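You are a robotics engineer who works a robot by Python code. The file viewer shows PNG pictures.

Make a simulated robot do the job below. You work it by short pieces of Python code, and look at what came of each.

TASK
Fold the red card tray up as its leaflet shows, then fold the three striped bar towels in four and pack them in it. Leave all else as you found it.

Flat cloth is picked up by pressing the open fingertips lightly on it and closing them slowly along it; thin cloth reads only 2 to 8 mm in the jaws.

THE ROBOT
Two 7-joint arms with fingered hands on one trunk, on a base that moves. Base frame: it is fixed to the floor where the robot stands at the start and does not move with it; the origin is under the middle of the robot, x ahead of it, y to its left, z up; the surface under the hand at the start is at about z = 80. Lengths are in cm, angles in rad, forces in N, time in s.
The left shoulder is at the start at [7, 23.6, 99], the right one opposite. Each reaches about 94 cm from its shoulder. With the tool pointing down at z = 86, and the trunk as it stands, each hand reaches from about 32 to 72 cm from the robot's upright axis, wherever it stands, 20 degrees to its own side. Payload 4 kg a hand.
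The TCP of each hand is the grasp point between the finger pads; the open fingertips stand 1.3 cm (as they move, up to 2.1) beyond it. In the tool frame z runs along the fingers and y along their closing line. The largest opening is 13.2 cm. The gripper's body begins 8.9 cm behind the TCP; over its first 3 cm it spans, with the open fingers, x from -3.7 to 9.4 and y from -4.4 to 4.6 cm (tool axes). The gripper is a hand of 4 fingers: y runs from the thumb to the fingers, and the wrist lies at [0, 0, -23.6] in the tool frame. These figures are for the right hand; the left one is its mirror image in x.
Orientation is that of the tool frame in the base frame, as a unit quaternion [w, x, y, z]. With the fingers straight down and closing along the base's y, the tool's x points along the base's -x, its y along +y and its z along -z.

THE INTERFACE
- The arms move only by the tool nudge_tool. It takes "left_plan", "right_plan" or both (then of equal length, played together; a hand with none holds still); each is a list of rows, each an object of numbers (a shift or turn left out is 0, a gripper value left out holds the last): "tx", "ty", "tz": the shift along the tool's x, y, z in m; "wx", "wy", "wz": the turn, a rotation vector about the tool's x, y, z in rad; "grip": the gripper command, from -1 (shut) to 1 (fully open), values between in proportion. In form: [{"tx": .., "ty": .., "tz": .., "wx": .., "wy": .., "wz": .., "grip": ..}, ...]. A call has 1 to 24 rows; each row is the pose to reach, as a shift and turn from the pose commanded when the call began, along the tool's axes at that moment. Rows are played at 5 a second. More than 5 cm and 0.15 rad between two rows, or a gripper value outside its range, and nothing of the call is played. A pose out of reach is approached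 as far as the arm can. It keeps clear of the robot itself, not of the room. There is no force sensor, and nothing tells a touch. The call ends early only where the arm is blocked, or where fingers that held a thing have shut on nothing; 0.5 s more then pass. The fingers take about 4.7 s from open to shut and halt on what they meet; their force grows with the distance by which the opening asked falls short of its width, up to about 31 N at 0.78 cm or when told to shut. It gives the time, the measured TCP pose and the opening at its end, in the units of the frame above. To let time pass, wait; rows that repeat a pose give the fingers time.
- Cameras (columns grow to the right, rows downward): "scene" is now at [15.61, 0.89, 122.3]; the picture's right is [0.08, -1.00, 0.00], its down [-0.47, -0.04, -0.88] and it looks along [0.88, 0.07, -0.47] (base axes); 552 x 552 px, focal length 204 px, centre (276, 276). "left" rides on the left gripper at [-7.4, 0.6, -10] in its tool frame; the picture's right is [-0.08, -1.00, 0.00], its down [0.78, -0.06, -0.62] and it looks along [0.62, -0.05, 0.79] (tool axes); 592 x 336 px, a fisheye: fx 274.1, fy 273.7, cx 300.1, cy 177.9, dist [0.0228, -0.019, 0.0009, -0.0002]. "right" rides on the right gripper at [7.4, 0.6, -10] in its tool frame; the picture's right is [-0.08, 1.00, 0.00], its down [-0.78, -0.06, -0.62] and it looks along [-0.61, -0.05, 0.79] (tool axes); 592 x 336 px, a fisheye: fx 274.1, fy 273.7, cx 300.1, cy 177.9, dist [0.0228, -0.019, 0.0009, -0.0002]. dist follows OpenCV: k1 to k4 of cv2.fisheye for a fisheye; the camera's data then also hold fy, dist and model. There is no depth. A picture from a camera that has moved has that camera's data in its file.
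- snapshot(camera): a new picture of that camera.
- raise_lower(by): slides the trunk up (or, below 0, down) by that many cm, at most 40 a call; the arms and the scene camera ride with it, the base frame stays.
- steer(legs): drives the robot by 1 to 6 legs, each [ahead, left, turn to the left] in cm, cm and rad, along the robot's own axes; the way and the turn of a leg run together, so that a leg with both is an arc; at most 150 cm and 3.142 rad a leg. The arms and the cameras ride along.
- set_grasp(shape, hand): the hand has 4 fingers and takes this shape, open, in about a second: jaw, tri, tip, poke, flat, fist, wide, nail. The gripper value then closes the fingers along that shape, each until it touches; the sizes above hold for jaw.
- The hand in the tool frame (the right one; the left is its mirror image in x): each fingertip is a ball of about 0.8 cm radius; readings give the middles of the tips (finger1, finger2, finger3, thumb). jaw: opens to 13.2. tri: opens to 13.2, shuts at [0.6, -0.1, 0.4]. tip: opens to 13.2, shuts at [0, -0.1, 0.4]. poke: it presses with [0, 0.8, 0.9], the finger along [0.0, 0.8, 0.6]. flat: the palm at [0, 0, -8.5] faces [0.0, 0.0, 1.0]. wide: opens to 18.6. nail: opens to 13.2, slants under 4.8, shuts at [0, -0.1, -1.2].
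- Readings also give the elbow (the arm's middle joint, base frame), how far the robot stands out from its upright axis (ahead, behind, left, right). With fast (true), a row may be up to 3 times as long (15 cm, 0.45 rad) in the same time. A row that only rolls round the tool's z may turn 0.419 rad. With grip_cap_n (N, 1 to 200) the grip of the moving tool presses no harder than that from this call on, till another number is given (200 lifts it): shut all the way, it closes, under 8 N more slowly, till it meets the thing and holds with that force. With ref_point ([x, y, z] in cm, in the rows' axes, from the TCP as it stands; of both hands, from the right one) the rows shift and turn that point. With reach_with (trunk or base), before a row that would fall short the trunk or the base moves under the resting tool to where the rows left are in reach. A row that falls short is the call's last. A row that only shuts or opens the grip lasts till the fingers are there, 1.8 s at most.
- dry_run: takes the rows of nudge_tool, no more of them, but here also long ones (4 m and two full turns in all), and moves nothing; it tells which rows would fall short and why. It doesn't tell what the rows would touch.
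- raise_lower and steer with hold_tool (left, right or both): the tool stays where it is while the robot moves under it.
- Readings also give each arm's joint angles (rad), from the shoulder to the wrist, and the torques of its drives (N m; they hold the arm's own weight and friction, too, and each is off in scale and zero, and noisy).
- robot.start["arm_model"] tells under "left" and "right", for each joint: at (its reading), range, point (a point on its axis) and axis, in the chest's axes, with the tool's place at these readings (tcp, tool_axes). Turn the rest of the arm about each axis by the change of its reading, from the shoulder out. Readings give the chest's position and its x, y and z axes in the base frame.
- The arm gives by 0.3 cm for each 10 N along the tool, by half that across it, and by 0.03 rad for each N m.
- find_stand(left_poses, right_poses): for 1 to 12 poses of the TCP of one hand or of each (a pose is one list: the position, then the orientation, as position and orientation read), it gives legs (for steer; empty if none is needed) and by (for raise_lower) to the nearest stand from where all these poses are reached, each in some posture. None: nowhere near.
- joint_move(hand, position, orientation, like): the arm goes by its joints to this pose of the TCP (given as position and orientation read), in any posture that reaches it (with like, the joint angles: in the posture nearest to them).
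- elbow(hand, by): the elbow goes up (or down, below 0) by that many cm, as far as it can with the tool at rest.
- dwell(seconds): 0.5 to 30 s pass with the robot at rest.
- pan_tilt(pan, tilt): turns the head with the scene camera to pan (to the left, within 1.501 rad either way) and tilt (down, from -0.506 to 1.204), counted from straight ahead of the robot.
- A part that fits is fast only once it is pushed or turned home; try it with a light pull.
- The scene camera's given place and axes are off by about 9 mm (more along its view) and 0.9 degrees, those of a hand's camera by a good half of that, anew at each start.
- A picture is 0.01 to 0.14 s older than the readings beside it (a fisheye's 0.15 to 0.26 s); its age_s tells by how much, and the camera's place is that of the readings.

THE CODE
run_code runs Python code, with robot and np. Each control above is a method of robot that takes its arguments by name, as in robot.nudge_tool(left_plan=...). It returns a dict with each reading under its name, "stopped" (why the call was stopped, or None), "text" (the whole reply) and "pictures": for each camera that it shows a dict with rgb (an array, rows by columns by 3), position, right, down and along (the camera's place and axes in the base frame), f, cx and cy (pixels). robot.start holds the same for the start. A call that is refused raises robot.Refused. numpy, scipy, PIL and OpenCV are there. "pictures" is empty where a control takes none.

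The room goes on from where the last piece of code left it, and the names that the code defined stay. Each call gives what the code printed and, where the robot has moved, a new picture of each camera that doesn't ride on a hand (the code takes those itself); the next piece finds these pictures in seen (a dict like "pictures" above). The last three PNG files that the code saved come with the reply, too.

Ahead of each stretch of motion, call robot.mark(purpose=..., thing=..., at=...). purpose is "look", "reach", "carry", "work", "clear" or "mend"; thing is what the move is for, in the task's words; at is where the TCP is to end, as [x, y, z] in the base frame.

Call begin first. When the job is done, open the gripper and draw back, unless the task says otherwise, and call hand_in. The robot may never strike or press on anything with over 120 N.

Request:
begin()

```text
The code runs in /workdir/runs/start0.
t: 0.0
left_position: [48.49, 28.23, 102.21]
left_orientation: [-0.002, 0.0, 1.0, 0.003]
left_opening: 13.18
left_shape: jaw
left_fingertips: [[-2.31, 7.48, 0.52], [0.03, 7.39, 0.47], [2.34, 7.42, 0.47], [-0.02, -7.56, 0.38]]
left_joint angles: [2.827, 0.429, -2.534, 1.607, -1.463, 1.037, -2.484]
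left_joint torques: [12.86, -3.17, 4.65, -5.85, 0.04, 0.01, -0.06]
left_elbow: [19.41, 36.43, 128.91]
right_position: [57.18, -23.02, 97.42]
right_orientation: [-0.002, 0.001, 1.0, 0.0]
right_opening: 13.19
right_shape: jaw
right_fingertips: [[2.31, 7.33, 0.5], [-0.04, 7.4, 0.47], [-2.31, 7.44, 0.59], [0.02, -7.47, 0.48]]
right_joint angles: [2.543, 0.298, -2.436, 1.347, -1.408, 0.979, 0.707]
right_joint torques: [19.06, -0.37, 6.13, -5.18, 0.04, 0.0, 0.08]
right_elbow: [28.0, -31.8, 125.6]
trunk travel left (down, up): [-46.9, 47.1]
robot x, y, heading: [-0.06, 0.06, -0.0]
stands out: [63.0, 29.0, 45.0, 40.0]
chest position: [0.33, 0.01, 98.99]
chest axes: [[1.0, 0.0, -0.0033], [0.0, 1.0, -0.0002], [0.0033, 0.0002, 1.0]]
head pan, tilt: [0.084, 0.487]
at 0 s; pictures: scene
```

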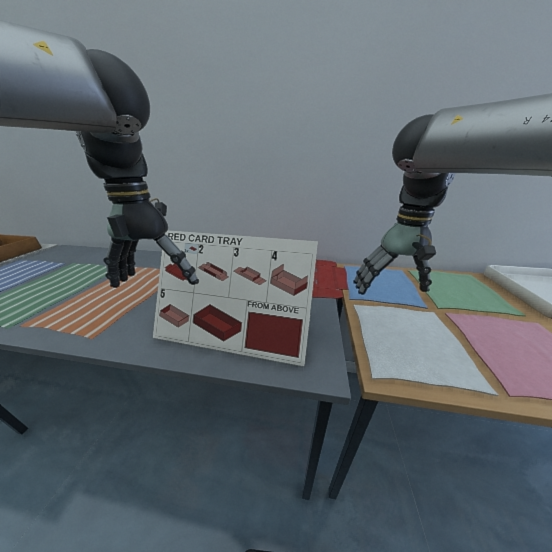

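```python
from PIL import Image
import json
print(robot.start.keys())
print(robot.start['arm_model'])
def save(p,name,scale=1,crop=None):
    im=Image.fromarray(p['rgb'] if isinstance(p,dict) else p)
    if crop: im=im.crop(crop)
    if scale!=1: im=im.resize((int(im.width*scale),int(im.height*scale)),Image.LANCZOS)
    im.save(name)
s=robot.snapshot(camera='scene'); print(s['text'])
p0=s['pictures']['scene']
print({k:v for k,v in p0.items() if k!='rgb'})
save(p0,'a.png',5,(140,220,350,380))
l=robot.snapshot(camera='left')['pictures']['left']; save(l,'l.png',2)
r=robot.snapshot(camera='right')['pictures']['right']; save(r,'r.png',2)
print({k:v for k,v in l.items() if k!='rgb'})
```

```text
dict_keys(['stopped', 'text', 't', 'left_position', 'left_orientation', 'left_opening', 'left_shape', 'left_fingertips', 'left_joint angles', 'left_joint torques', 'left_elbow', 'right_position', 'right_orientation', 'right_opening', 'right_shape', 'right_fingertips', 'right_joint angles', 'right_joint torques', 'right_elbow', 'trunk travel left (down, up)', 'robot x, y, heading', 'stands out', 'chest position', 'chest axes', 'head pan, tilt', 'pictures', 'arm_model'])
{'left': {'at': [2.82761, 0.43022, -2.53404, 1.60762, -1.46171, 1.03655, -2.48395], 'range': [[-1.15192, 2.96706], [-0.40143, 2.56563], [-2.56563, 2.56563], [0.03491, 2.51327], [-1.46608, 1.46608], [-2.00713, 2.00713], [-3.00197, 3.00197]], 'point': [[6.67, 16.2, 0.05], [6.67, 23.53, 0.06], [9.57, 27.87, 9.07], [19.01, 36.38, 30.04], [43.62, 22.67, 31.18], [47.76, 28.04, 27.23], [47.78, 28.07, 21.73]], 'axis': [[0.0, -1.0, -0.0002], [-0.9521, -0.0001, 0.3057], [-0.2779, -0.4168, -0.8655], [0.4388, 0.7464, -0.5003], [-0.3091, -0.3975, -0.864], [-0.791, 0.6118, 0.0015], [-0.0029, -0.0062, 1.0]], 'slides': [False, False, False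, False, False, False, False], 'tcp': [47.83, 28.18, 3.59], 'tool_axes': [[-1.0, 0.0008, -0.0029], [0.0007, 1.0, 0.0062], [0.0029, 0.0062, -1.0]]}, 'right': {'at': [2.5426, 0.2988, -2.437, 1.34687, -1.409, 0.97913, 0.70703], 'range': [[-1.15192, 2.96706], [-0.40143, 2.56563], [-2.56563, 2.56563], [0.03491, 2.51327], [-1.46608, 1.46608], [-2.00713, 2.00713], [-3.00197, 3.00197]], 'point': [[6.67, -16.25, 0.05], [6.67, -23.57, 0.04], [12.26, -26.64, 8.29], [27.61, -31.86, 26.68], [52.23, -18.12, 26.84], [56.47, -23.08, 22.48], [56.48, -23.08, 16.98]], 'axis': [[0.0, -1.0, -0.0002], [0.8278, 0.0001, -0.561], [0.5362, -0.2945, 0.791], [-0.4103, 0.728, 0.5492], [0.359, -0.4246, 0.8311], [0.7613, 0.6484, 0.0025], [0.0032, 0.0001, -1.0]], 'slides': [False, False, False, False, False, False, False], 'tcp': [56.54, -23.07, -1.16], 'tool_axes': [[-1.0, 0.0015, -0.0032], [0.0015, 1.0, 0.0001], [0.0032, 0.0001, -1.0]]}}
taken
{'position': array([ 15.61,   0.89, 122.3 ]), 'right': array([ 0.0837, -0.9965,  0.    ]), 'down': array([-0.4699, -0.0394, -0.8818]), 'along': array([ 0.8787,  0.0738, -0.4715]), 'f': 204.4, 'cx': 276.0, 'cy': 276.0, 'age_s': 0.03}
{'position': array([ 55.81,  28.74, 112.28]), 'right': array([ 0.0759, -0.9971, -0.0054]), 'down': array([-0.7834, -0.0629,  0.6183]), 'along': array([-0.6169, -0.0427, -0.7859]), 'f': 274.1, 'cx': 300.1, 'cy': 177.9, 'fy': 273.7, 'dist': array([ 0.0228, -0.019 ,  0.0009, -0.0002]), 'model': 'fisheye', 'age_s': 0.209}
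at 0 s; pictures: a.png, l.png, r.png
```

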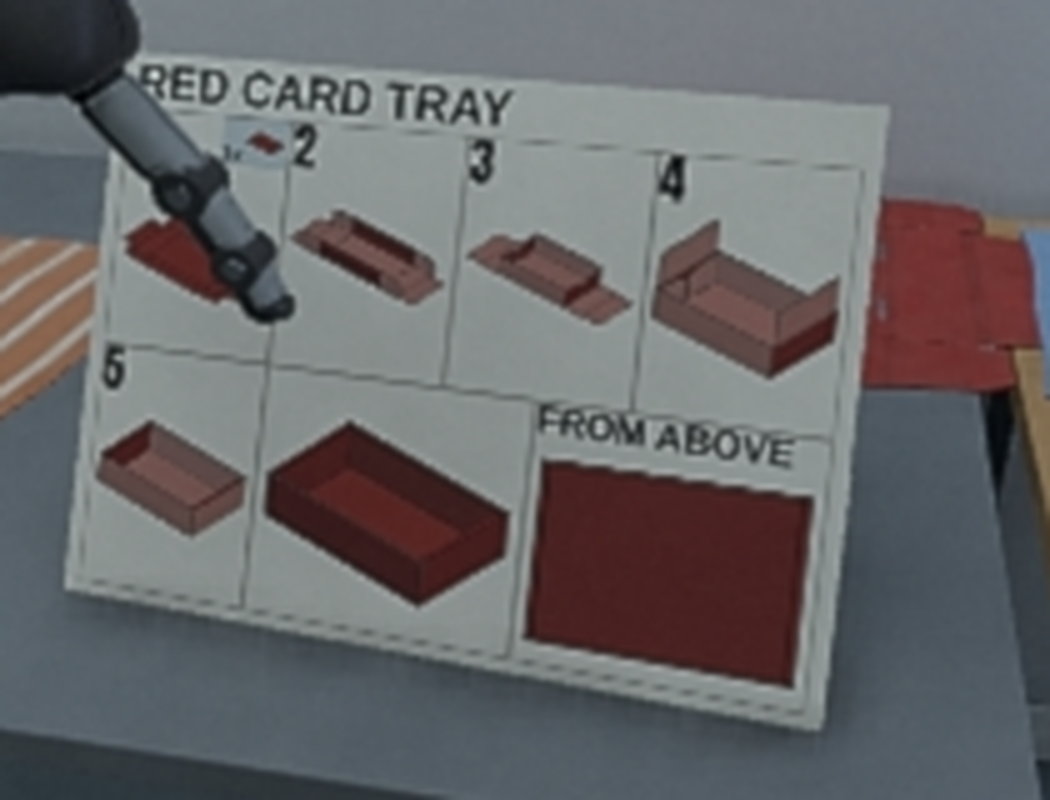

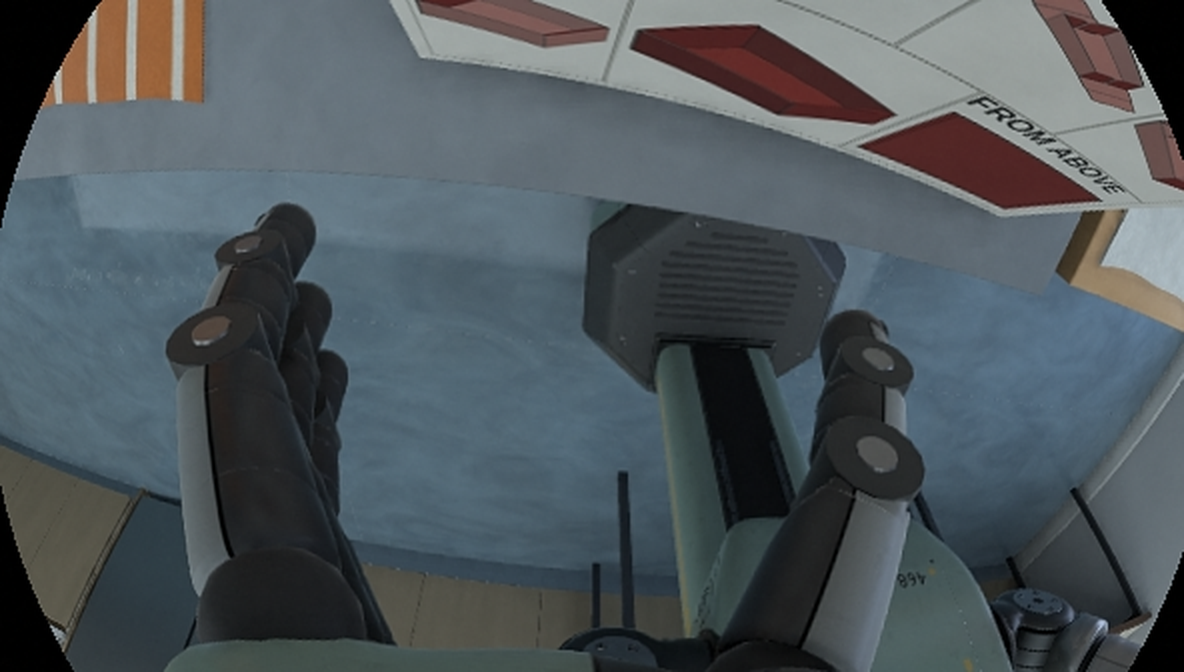

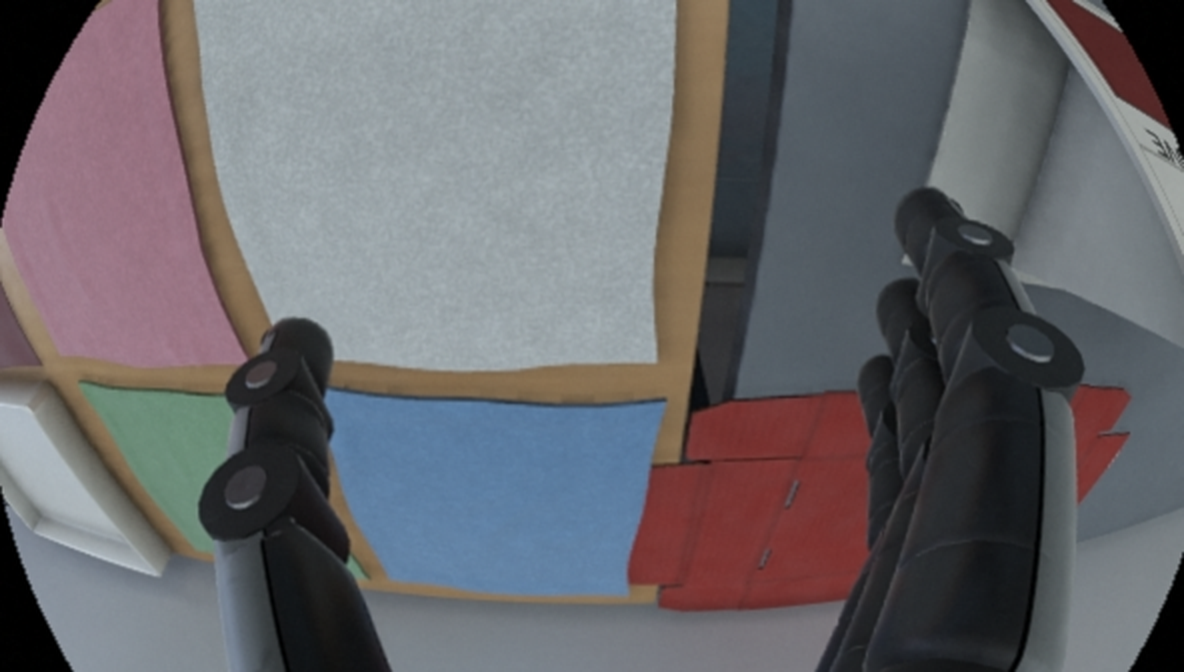

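```python
import cv2
from scipy.spatial.transform import Rotation as Rot
def ray(p,u,v):
    if p.get('model')=='fisheye':
        K=np.array([[p['f'],0,p['cx']],[0,p['fy'],p['cy']],[0,0,1.]])
        xd=(u-p['cx'])/p['f']; yd=(v-p['cy'])/p['fy']; td=np.hypot(xd,yd); k=p['dist']; th=td
        for i in range(20):
            f=th*(1+k[0]*th**2+k[1]*th**4+k[2]*th**6+k[3]*th**8)-td
            df=1+3*k[0]*th**2+5*k[1]*th**4+7*k[2]*th**6+9*k[3]*th**8
            th-=f/df
        s=np.sin(th)/max(td,1e-9)
        d=np.array(p['right'])*xd*s+np.array(p['down'])*yd*s+np.array(p['along'])*np.cos(th)
    else:
        d=np.array(p['right'])*(u-p['cx'])/p['f']+np.array(p['down'])*(v-p['cy'])/p['f']+np.array(p['along'])
    return d/np.linalg.norm(d)
def hit(p,u,v,z=80.):
    d=ray(p,u,v); o=np.array(p['position']); return o+d*(z-o[2])/d[2]
def proj(p,P):
    P=np.asarray(P,float); q=P-np.array(p['position'])
    x=q@np.array(p['right']); y=q@np.array(p['down']); z=q@np.array(p['along'])
    if p.get('model')=='fisheye':
        r=np.hypot(x,y); th=np.arctan2(r,z); k=p['dist']
        td=th*(1+k[0]*th**2+k[1]*th**4+k[2]*th**6+k[3]*th**8)
        s=td/np.maximum(r,1e-9)
        return np.stack([p['cx']+p['f']*x*s,p['cy']+p['fy']*y*s],-1)
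    return np.stack([p['cx']+p['f']*x/z,p['cy']+p['f']*y/z],-1)
def ortho(p,x0,x1,y0,y1,z=80.,res=8,grid=10):
    # picture: up = +x, left = +y
    xs=x1-(np.arange(int((x1-x0)*res))+.5)/res; ys=y1-(np.arange(int((y1-y0)*res))+.5)/res
    X,Y=np.meshgrid(xs,ys,indexing='ij'); P=np.stack([X,Y,np.full_like(X,z)],-1)
    uv=proj(p,P).astype(np.float32)
    zz=(P-np.array(p['position']))@np.array(p['along'])
    if p.get('model')!='fisheye': uv[zz<=0]=-10
    im=cv2.remap(np.ascontiguousarray(p['rgb']),uv[...,0],uv[...,1],cv2.INTER_CUBIC)
    if grid:
        ov=im.copy()
        for x in np.arange(np.ceil(x0/grid)*grid,x1,grid):
            r=int((x1-x)*res); cv2.line(ov,(0,r),(im.shape[1],r),(255,255,0),1)
        for y in np.arange(np.ceil(y0/grid)*grid,y1,grid):
            c=int((y1-y)*res); cv2.line(ov,(c,0),(c,im.shape[0]),(255,255,0),1)
        im=cv2.addWeighted(ov,0.3,im,0.7,0)
        for x in np.arange(np.ceil(x0/grid)*grid,x1,grid):
            cv2.putText(im,'%g'%x,(2,int((x1-x)*res)-2),0,0.4,(255,255,0),1)
        for y in np.arange(np.ceil(y0/grid)*grid,y1,grid):
            cv2.putText(im,'%g'%y,(int((y1-y)*res)+2,12),0,0.4,(255,255,0),1)
    return im
save(ortho(p0,30,150,-90,110,res=5),'o.png')
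save(ortho(r,40,140,-70,40,res=8),'o2.png')
print({k:v for k,v in r.items() if k!='rgb'})
```

```text
{'position': array([ 49.81, -22.52, 107.48]), 'right': array([ 0.08  ,  0.9968, -0.0011]), 'down': array([ 0.7861, -0.0625,  0.615 ]), 'along': array([ 0.6129, -0.05  , -0.7885]), 'f': 274.1, 'cx': 300.1, 'cy': 177.9, 'fy': 273.7, 'dist': array([ 0.0228, -0.019 ,  0.0009, -0.0002]), 'model': 'fisheye', 'age_s': 0.18}
at 0 s; pictures: o.png, o2.png
```

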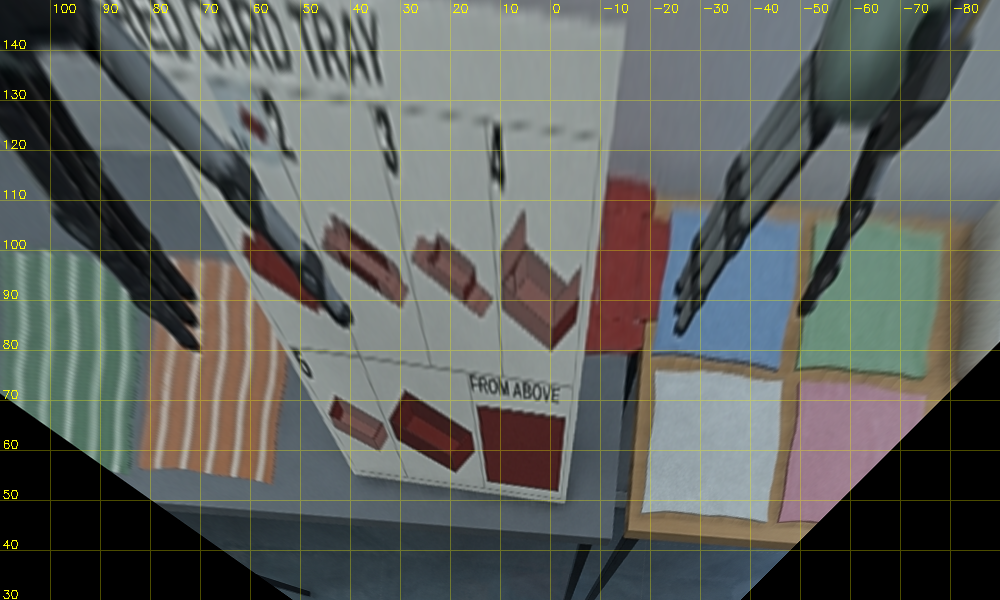

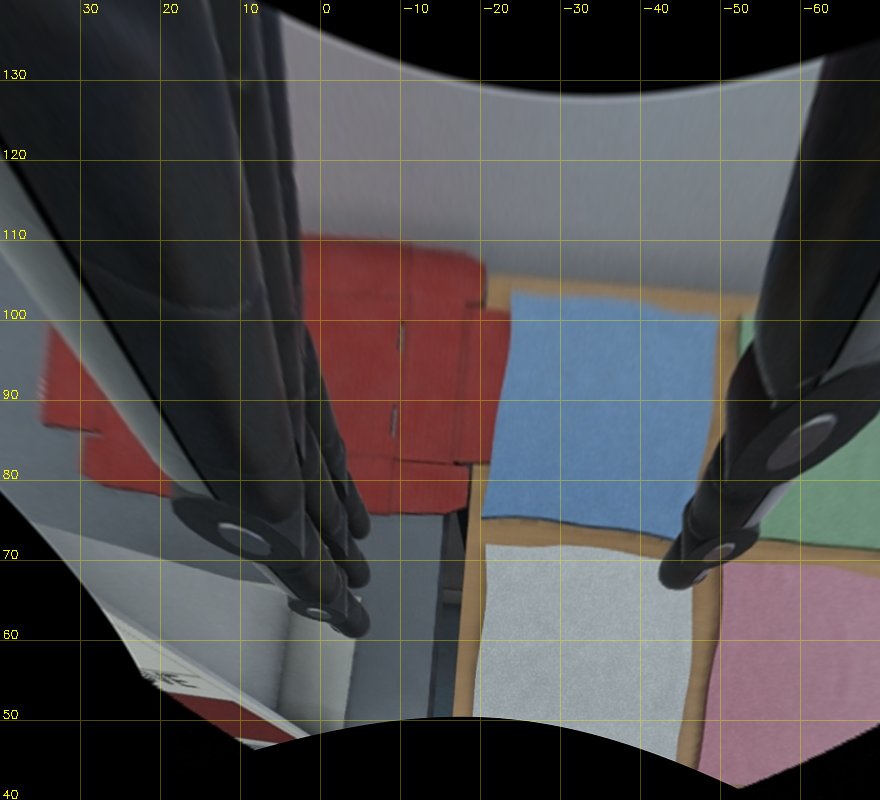

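```python
robot.mark(purpose='look',thing='red card tray',at=[57,-23,132])
a=robot.raise_lower(by=35); print(a['text'])
a=robot.pan_tilt(pan=0.2,tilt=0.8); print(a['text'])
p1=robot.snapshot(camera='scene')['pictures']['scene']
save(p1,'a.png',2)
r1=robot.snapshot(camera='right')['pictures']['right']; save(r1,'r.png',2)
l1=robot.snapshot(camera='left')['pictures']['left']; save(l1,'l.png',2)
```

```text
t: 4.8
left_position: [48.51, 28.28, 137.17]
left_orientation: [-0.003, 0.001, 1.0, 0.003]
left_opening: 13.18
left_shape: jaw
left_fingertips: [[-2.31, 7.48, 0.52], [0.03, 7.39, 0.47], [2.34, 7.42, 0.47], [-0.02, -7.56, 0.38]]
left_joint angles: [2.831, 0.431, -2.536, 1.611, -1.463, 1.038, -2.485]
left_joint torques: [13.42, -3.41, 4.4, -5.87, -0.03, 0.07, -0.1]
left_elbow: [19.29, 36.5, 163.89]
right_position: [57.2, -23.02, 132.33]
right_orientation: [-0.003, 0.001, 1.0, 0.0]
right_opening: 13.19
right_shape: jaw
right_fingertips: [[2.31, 7.33, 0.5], [-0.04, 7.4, 0.47], [-2.31, 7.44, 0.59], [0.02, -7.47, 0.48]]
right_joint angles: [2.543, 0.302, -2.433, 1.351, -1.412, 0.976, 0.709]
right_joint torques: [19.53, -0.86, 6.26, -5.71, -0.04, 0.07, 0.04]
right_elbow: [28.0, -31.89, 160.51]
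trunk travel left (down, up): [-81.9, 12.1]
robot x, y, heading: [-0.06, 0.06, -0.0]
stands out: [63.0, 29.0, 45.0, 40.0]
chest position: [0.44, 0.03, 133.93]
chest axes: [[1.0, 0.0, -0.0034], [0.0, 1.0, -0.0002], [0.0034, 0.0002, 1.0]]
head pan, tilt: [0.084, 0.487]
t: 6.0
left_position: [48.55, 28.21, 137.2]
left_orientation: [-0.003, 0.0, 1.0, 0.003]
left_opening: 13.18
left_shape: jaw
left_fingertips: [[-2.31, 7.48, 0.52], [0.03, 7.39, 0.47], [2.34, 7.42, 0.47], [-0.02, -7.56, 0.38]]
left_joint angles: [2.829, 0.429, -2.534, 1.607, -1.463, 1.038, -2.485]
left_joint torques: [12.68, -2.79, 4.73, -5.82, 0.04, 0.03, -0.06]
left_elbow: [19.41, 36.39, 163.9]
right_position: [57.2, -23.0, 132.38]
right_orientation: [-0.003, 0.001, 1.0, 0.0]
right_opening: 13.19
right_shape: jaw
right_fingertips: [[2.31, 7.33, 0.5], [-0.04, 7.4, 0.47], [-2.31, 7.44, 0.59], [0.02, -7.47, 0.48]]
right_joint angles: [2.543, 0.302, -2.433, 1.351, -1.412, 0.976, 0.709]
right_joint torques: [19.02, -0.74, 6.11, -5.48, 0.03, 0.0, 0.04]
right_elbow: [28.0, -31.89, 160.51]
trunk travel left (down, up): [-81.9, 12.1]
robot x, y, heading: [-0.06, 0.06, -0.0]
stands out: [63.0, 29.0, 45.0, 40.0]
chest position: [0.44, 0.04, 133.94]
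chest axes: [[1.0, 0.0, -0.0033], [0.0, 1.0, -0.0002], [0.0033, 0.0002, 1.0]]
head pan, tilt: [0.201, 0.799]
at 6 s; pictures: scene, a.png, r.png, l.png
```

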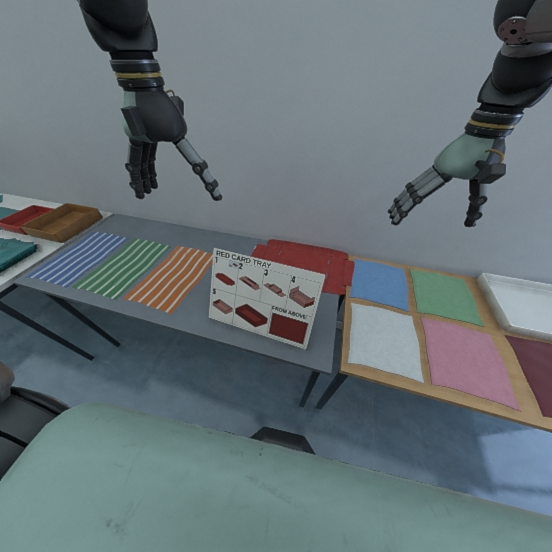

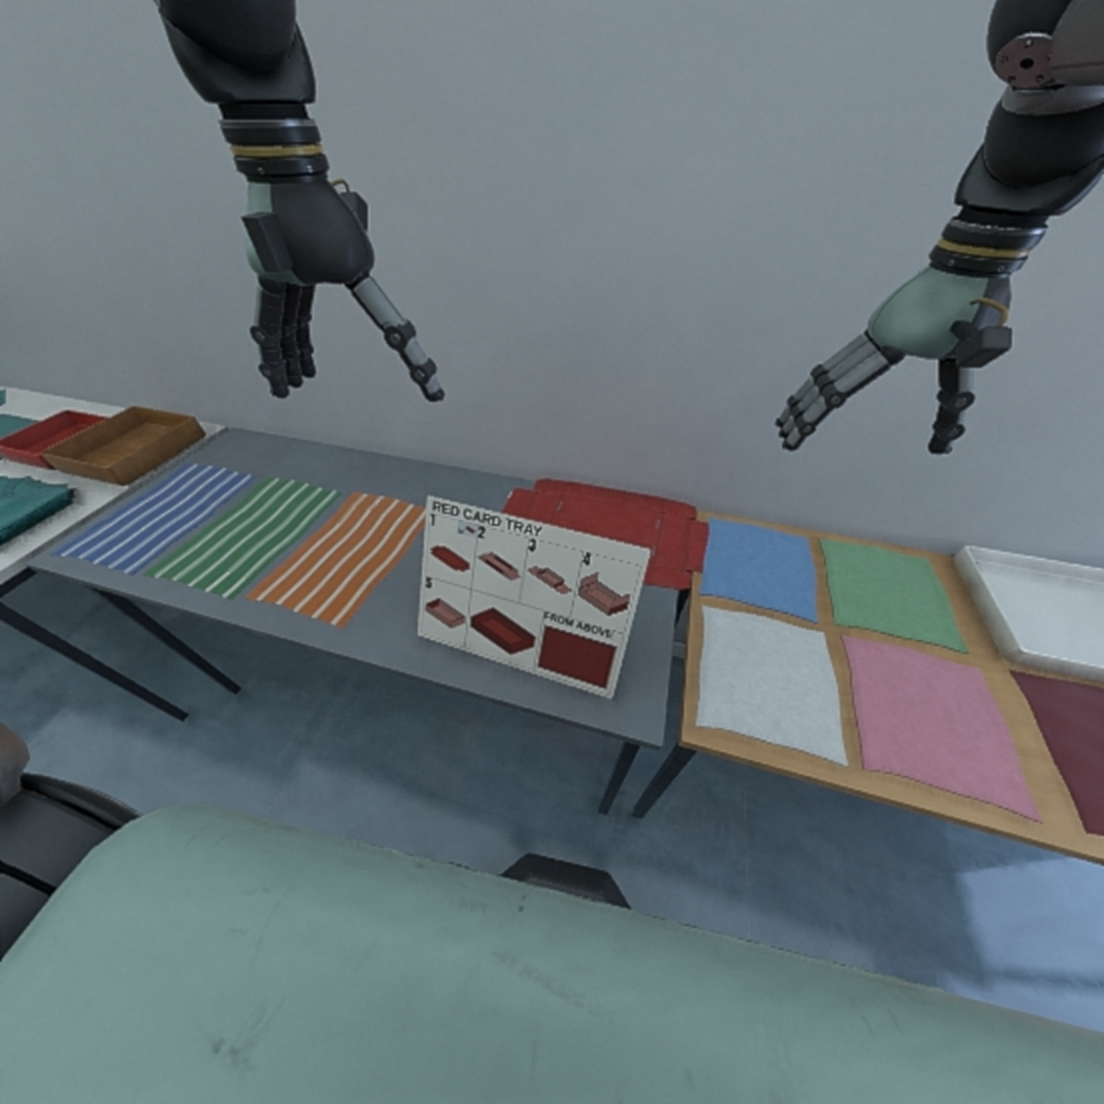

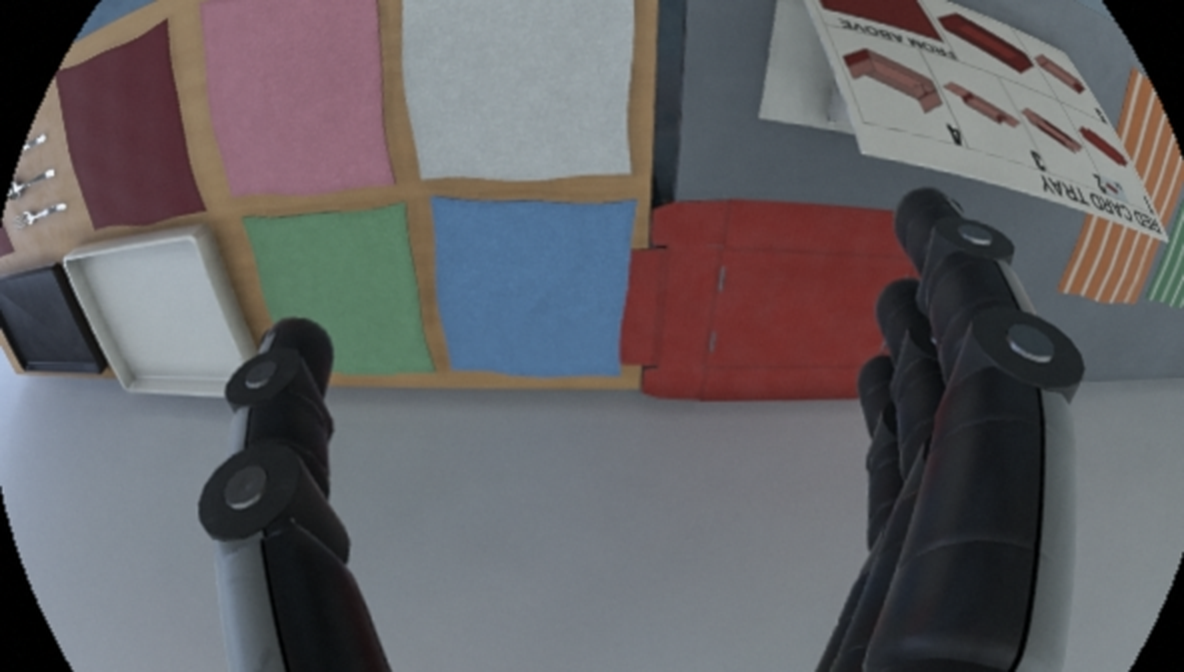

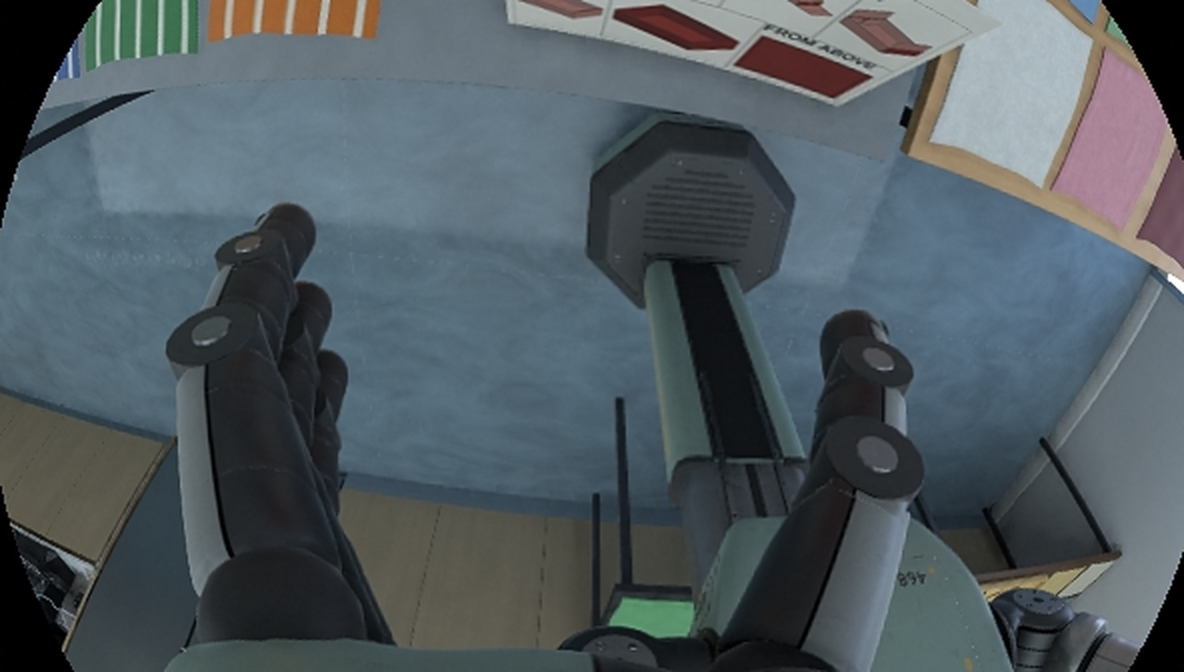

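```python
save(ortho(p1,30,130,-60,160,res=5),'o.png')
save(ortho(r1,40,125,-50,60,res=9),'o2.png')
def tri(obs):
    A=np.zeros((3,3)); b=np.zeros(3)
    for p,u,v in obs:
        d=ray(p,u,v); M=np.eye(3)-np.outer(d,d); A+=M; b+=M@np.array(p['position'])
    P=np.linalg.solve(A,b)
    return P.round(2),[np.round(proj(p,P)-[u,v],1).tolist() for p,u,v in obs]
print('slot1',tri([(r,793/2,493/2),(r1,722/2,278/2)]))
print('slot2',tri([(r,765/2,558/2),(r1,712/2,343/2)]))
print('blue corner',tri([(r,666/2,402/2),(r1,636/2,200/2)]))
print('white corner',tri([(r,657/2,362/2),(r1,631/2,174/2)]))
print('leaflet TR',tri([(p0,140+888/5,220+106/5),(p1,650/2,549/2),(r1,862/2,153/2)]))
print('leaflet BR',tri([(p0,140+824/5,220+730/5),(p1,611/2,697/2),(l1,838/2,104/2),(l,1000/2,215/2)]))
print('leaflet BL',tri([(p0,140+66/5,220+588/5),(p1,418/2,635/2),(l1,508/2,22/2),(l,421/2,57/2)]))
print('leaflet TL',tri([(p1,427/2,496/2),(r1,1168/2,240/2)]))
print('orange corner',tri([(p1,343/2,628/2),(l1,378/2,38/2),(l,203/2,101/2)]))
print('table corner',tri([(p1,661/2,746/2),(l1,884/2,160/2),(l,1047/2,292/2),(p0,350,399)]))
```

```text
slot1 (array([85.92, -9.55, 80.99]), [[0.1, -0.0], [-0.0, -0.0]])
slot2 (array([ 96.65, -10.37,  80.72]), [[-0.3, 0.1], [0.2, -0.1]])
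blue corner (array([ 74.25, -20.25,  81.37]), [[-0.3, 0.0], [0.2, -0.0]])
white corner (array([ 71.01, -20.72,  81.18]), [[0.2, -0.0], [-0.1, -0.0]])
leaflet TR (array([ 61.27,  -4.76, 107.48]), [[-0.2, -0.9], [1.0, 2.6], [2.9, 4.1]])
leaflet BR (array([47.1 , -1.68, 81.96]), [[-6.0, 1.8], [-1.8, 4.0], [3.5, -3.0], [9.7, 0.1]])
leaflet BL (array([52.37, 37.69, 83.13]), [[-5.6, -1.2], [-1.6, 2.0], [5.7, -3.7], [2.7, -3.3]])
leaflet TL (array([ 66.06,  34.91, 108.65]), [[0.4, 1.2], [1.1, 1.8]])
orange corner (array([50.79, 52.91, 84.09]), [[-1.6, 1.1], [4.2, -2.9], [-5.2, 1.8]])
table corner (array([ 40.93, -10.85,  81.14]), [[-1.8, 3.4], [3.9, -2.8], [4.4, 1.7], [-4.8, 1.6]])
at 6 s; pictures: o.png, o2.png
```

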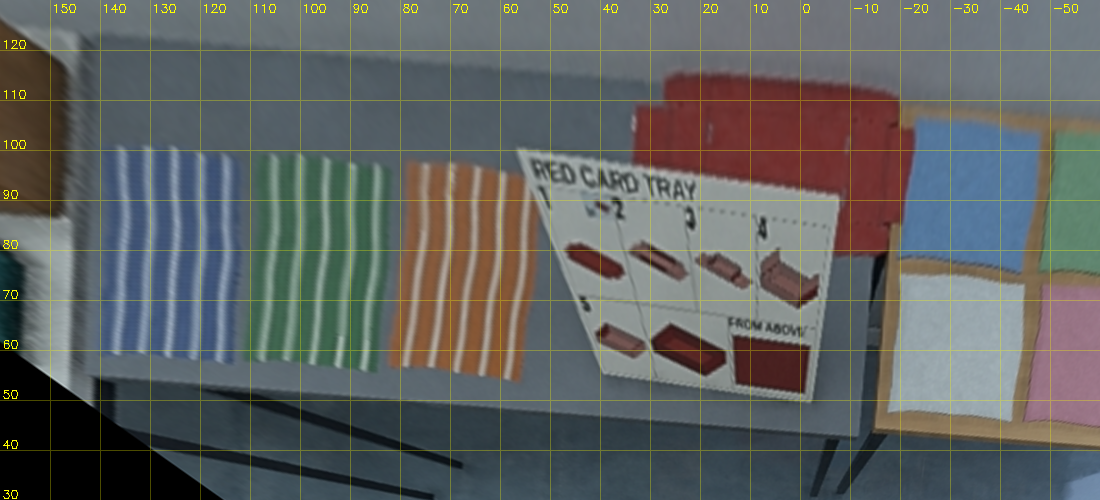

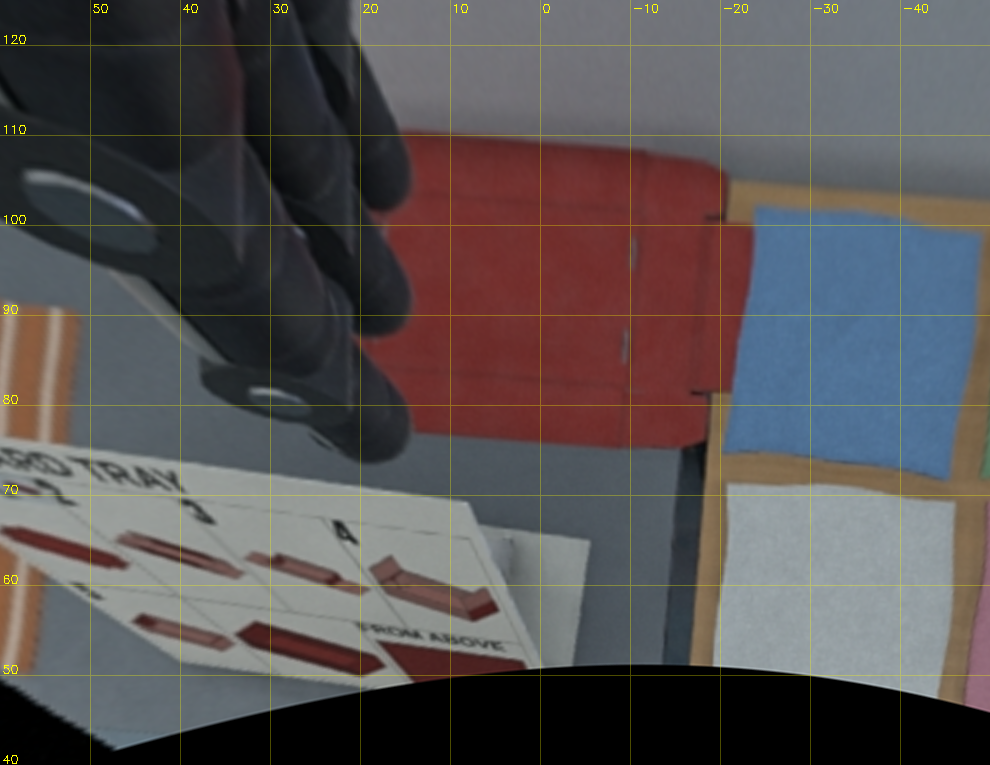

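```python
print({k:v for k,v in p1.items() if k!='rgb'})
print('col bottom L',tri([(l,660/2,343/2),(l1,647/2,262/2)]))
print('col bottom R',tri([(l,772/2,348/2),(l1,730/2,265/2)]))
print('screw',tri([(l,632/2,271/2),(l1,624/2,200/2)]))
print('screw',tri([(l,821/2,294/2),(l1,773/2,217/2)]))
print('leg foot',hit(p1,606/2,812/2,0),hit(p1,637/2,815/2,0),hit(p0,308,498,0),hit(p0,332,497,0))
print('legs left',hit(p1,184/2,718/2,0),hit(p1,237/2,692/2,0))
save(l1,'a.png',4,(270,40,560,336))
save(p1,'b.png',6,(200,230,370,360))
save(p1,'c.png',5,(0,190,220,330))
```

```text
{'position': array([ 14.29,   1.83, 154.25]), 'right': array([ 1.994e-01, -9.799e-01, -4.000e-04]), 'down': array([-0.7046, -0.1431, -0.6951]), 'along': array([ 0.681 ,  0.1389, -0.7189]), 'f': 204.4, 'cx': 276.0, 'cy': 276.0, 'age_s': 0.049}
col bottom L (array([-10.67,  12.02,  22.13]), [[-0.5, 0.1], [0.4, -0.1]])
col bottom R (array([-4.71, -8.06, 30.11]), [[-2.2, 1.1], [1.7, -0.9]])
screw (array([ 6.7 , 19.79, 23.87]), [[-0.5, 0.1], [0.4, -0.0]])
screw (array([  8.4 , -15.62,  29.1 ]), [[-0.2, 0.1], [0.1, -0.1]])
leg foot [48.72708511 -9.00451787  0.        ] [ 49.8916578  -18.92441532   0.        ] [48.25030512 -9.80636757  0.        ] [ 49.38996004 -19.86479194   0.        ]
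legs left [ 47.48691683 150.23809668   0.        ] [ 60.41334466 138.07148086   0.        ]
at 6 s; pictures: a.png, b.png, c.png
```

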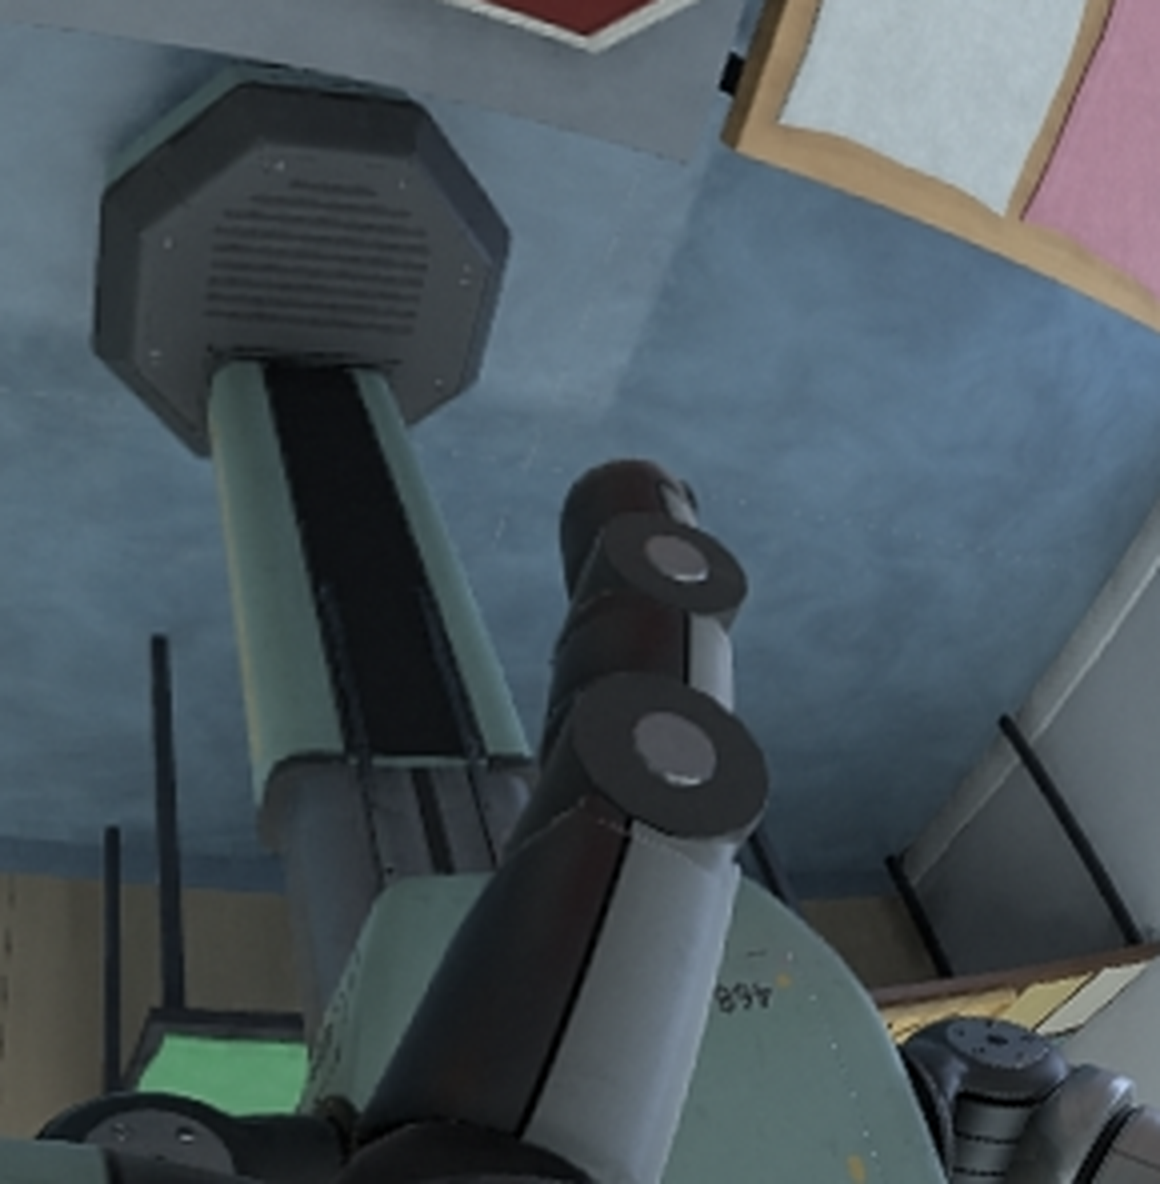

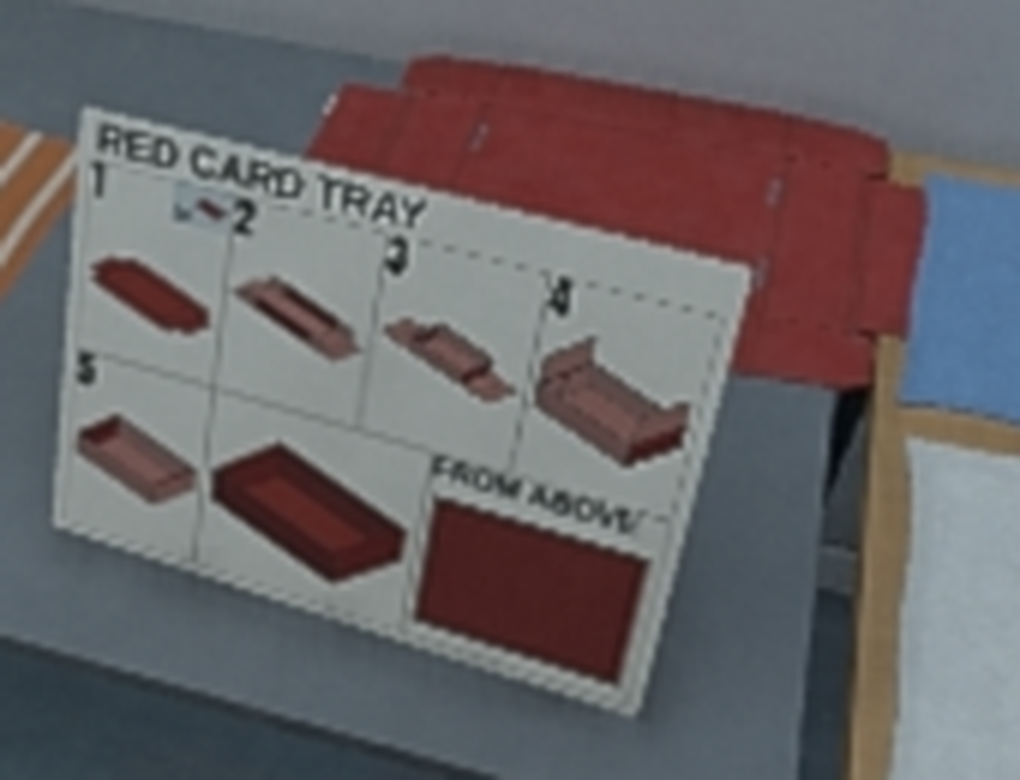

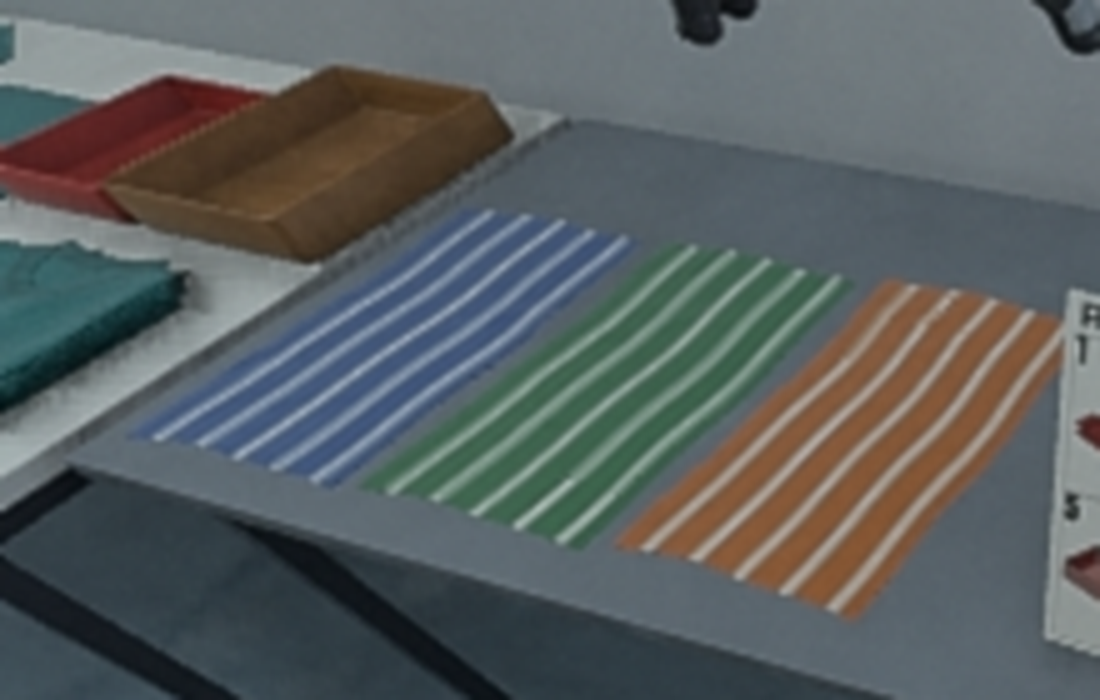

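```python
for nm,(u,v) in {'rear bottom L':(370,261),'bottom':(400,259),'sil1':(455,257),'sil2':(470,268),'sil3':(485,286),'sil4':(497,310),'sil5':(506,335),'colTop':(350,229),'colTopR':(402,229)}.items():
    d=ray(l1,u,v); o=l1['position']
    print(nm,[ (o+d*(x-o[0])/d[0]).round(0).tolist() for x in (-6,5,12,18,22)])
for (u,v) in [(276,441),(100,403),(400,475)]:
    d=ray(p1,u,v); o=p1['position']
    print([ (o+d*(z-o[2])/d[2]).round(0).tolist() for z in (145,140,135,130,120)])
AM=robot.start['arm_model']
def fk(h,q,full=False):
    m=AM[h]; R=np.eye(3); t=np.zeros(3); pts=[];axs=[]
    for i in range(7):
        p=np.array(m['point'][i]); ax=np.array(m['axis'][i]); ax=ax/np.linalg.norm(ax)
        pts.append(R@p+t); axs.append(R@ax)
        Ri=Rot.from_rotvec(ax*(q[i]-m['at'][i])).as_matrix()
        t=R@(p-Ri@p)+t; R=R@Ri
    P=R@np.array(m['tcp'])+t; T=R@np.array(m['tool_axes']).T
    return (P,T,np.array(pts),np.array(axs)) if full else (P,T)
for h in ('left','right'):
    P,T,pts,axs=fk(h,np.zeros(7),True); print(h,P.round(1)); print(T.round(2)); print(pts.round(1)); print(axs.round(2))
print(robot.find_stand(left_poses=[[90,35,83,0,0,1,0]],right_poses=[[90,0,83,0,0,1,0]]))
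```

```text
rear bottom L [[-6.0, 5.0, 104.0], [5.0, 9.0, 112.0], [12.0, 12.0, 117.0], [18.0, 14.0, 121.0], [22.0, 16.0, 124.0]]
bottom [[-6.0, -5.0, 104.0], [5.0, 1.0, 111.0], [12.0, 5.0, 116.0], [18.0, 8.0, 121.0], [22.0, 10.0, 123.0]]
sil1 [[-6.0, -24.0, 104.0], [5.0, -15.0, 111.0], [12.0, -9.0, 116.0], [18.0, -4.0, 121.0], [22.0, -0.0, 123.0]]
sil2 [[-6.0, -29.0, 108.0], [5.0, -18.0, 115.0], [12.0, -12.0, 120.0], [18.0, -6.0, 123.0], [22.0, -3.0, 126.0]]
sil3 [[-6.0, -32.0, 116.0], [5.0, -21.0, 121.0], [12.0, -14.0, 125.0], [18.0, -8.0, 128.0], [22.0, -4.0, 130.0]]
sil4 [[-6.0, -33.0, 124.0], [5.0, -22.0, 128.0], [12.0, -15.0, 131.0], [18.0, -9.0, 133.0], [22.0, -5.0, 135.0]]
sil5 [[-6.0, -33.0, 133.0], [5.0, -22.0, 135.0], [12.0, -15.0, 137.0], [18.0, -9.0, 138.0], [22.0, -5.0, 139.0]]
colTop [[-6.0, 9.0, 92.0], [5.0, 13.0, 102.0], [12.0, 15.0, 108.0], [18.0, 17.0, 114.0], [22.0, 18.0, 117.0]]
colTopR [[-6.0, -9.0, 92.0], [5.0, -2.0, 102.0], [12.0, 2.0, 108.0], [18.0, 6.0, 113.0], [22.0, 8.0, 117.0]]
[[15.0, 2.0, 145.0], [16.0, 2.0, 140.0], [16.0, 2.0, 135.0], [16.0, 2.0, 130.0], [17.0, 2.0, 120.0]]
[[15.0, 9.0, 145.0], [15.0, 13.0, 140.0], [15.0, 17.0, 135.0], [16.0, 21.0, 130.0], [16.0, 28.0, 120.0]]
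[[15.0, -2.0, 145.0], [15.0, -4.0, 140.0], [16.0, -6.0, 135.0], [16.0, -9.0, 130.0], [17.0, -13.0, 120.0]]
left [  7.   23.5 -94.2]
[[ 0.  1.  0.]
 [ 1. -0.  0.]
 [ 0.  0. -1.]]
[[  6.7  16.2   0. ]
 [  6.7  23.5   0. ]
 [  6.7  23.5 -10.4]
 [  9.9  23.5 -34.7]
 [  6.9  23.5 -62.7]
 [  6.9  23.5 -70.6]
 [  6.9  23.5 -76.1]]
[[ 0. -1. -0.]
 [ 1. -0.  0.]
 [-0. -0.  1.]
 [-0. -1. -0.]
 [ 1. -0.  0.]
 [-0. -1. -0.]
 [-0. -0.  1.]]
right [  7.  -23.5 -94.2]
[[-0.  1.  0.]
 [ 1.  0.  0.]
 [ 0.  0. -1.]]
[[  6.7 -16.2   0. ]
 [  6.7 -23.6   0.1]
 [  6.7 -23.6 -10.4]
 [  9.9 -23.6 -34.7]
 [  6.9 -23.5 -62.7]
 [  6.9 -23.5 -70.6]
 [  6.9 -23.5 -76.1]]
[[ 0. -1. -0.]
 [-1. -0. -0.]
 [ 0.  0. -1.]
 [ 0. -1. -0.]
 [-1. -0. -0.]
 [ 0. -1. -0.]
 [ 0.  0. -1.]]
{'stopped': None, 'text': 'legs: [[30.0, 22.5, 0.0]]\nby: -10.0', 'legs': [[30.0, 22.5, 0.0]], 'by': -10.0, 'pictures': {}}
at 6 s; pictures: scene
```

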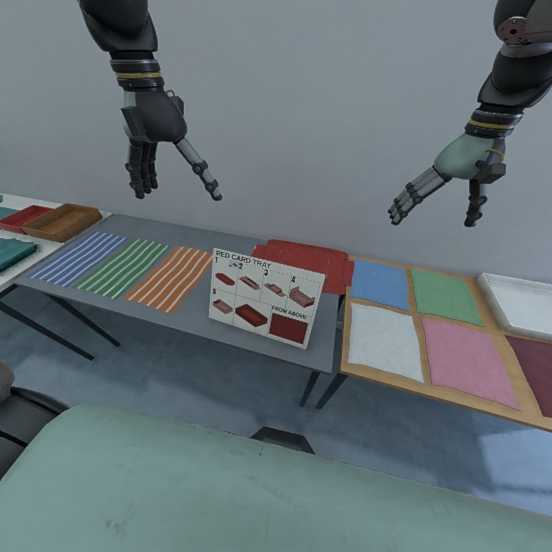

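```python
robot.mark(purpose='reach',thing='red card tray',at=[92,-2,132])
a=robot.steer(legs=[[12,28,-0.078],[24,0,0]]); print(a['text'])
a=robot.pan_tilt(pan=-0.1,tilt=0.95)
p2=robot.snapshot(camera='scene')['pictures']['scene']
save(p2,'a.png',2)
r2=robot.snapshot(camera='right')['pictures']['right']; save(r2,'r.png',2)
l2=robot.snapshot(camera='left')['pictures']['left']; save(l2,'l.png',2)
```

```text
t: 10.2
left_position: [88.22, 49.21, 137.15]
left_orientation: [-0.004, 0.04, 0.999, 0.003]
left_opening: 13.18
left_shape: jaw
left_fingertips: [[-2.31, 7.48, 0.52], [0.03, 7.39, 0.47], [2.34, 7.42, 0.47], [-0.02, -7.56, 0.38]]
left_joint angles: [2.827, 0.428, -2.536, 1.606, -1.463, 1.04, -2.485]
left_joint torques: [13.55, -2.64, 5.01, -5.75, -0.09, -0.09, -0.03]
left_elbow: [59.6, 59.61, 163.9]
right_position: [92.84, -2.5, 132.33]
right_orientation: [-0.004, 0.04, 0.999, -0.001]
right_opening: 13.19
right_shape: jaw
right_fingertips: [[2.31, 7.33, 0.5], [-0.04, 7.4, 0.47], [-2.31, 7.44, 0.59], [0.02, -7.47, 0.48]]
right_joint angles: [2.541, 0.297, -2.436, 1.344, -1.414, 0.981, 0.703]
right_joint torques: [19.89, -0.19, 6.57, -4.87, -0.08, -0.07, 0.09]
right_elbow: [62.9, -8.9, 160.52]
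trunk travel left (down, up): [-81.9, 12.1]
robot x, y, heading: [37.3, 24.85, -0.078]
stands out: [63.0, 29.0, 45.0, 40.0]
chest position: [38.01, 24.93, 133.93]
chest axes: [[0.9969, -0.0789, -0.0045], [0.0789, 0.9969, -0.0002], [0.0045, -0.0001, 1.0]]
head pan, tilt: [0.201, 0.799]
at 11 s; pictures: scene, a.png, r.png, l.png
```

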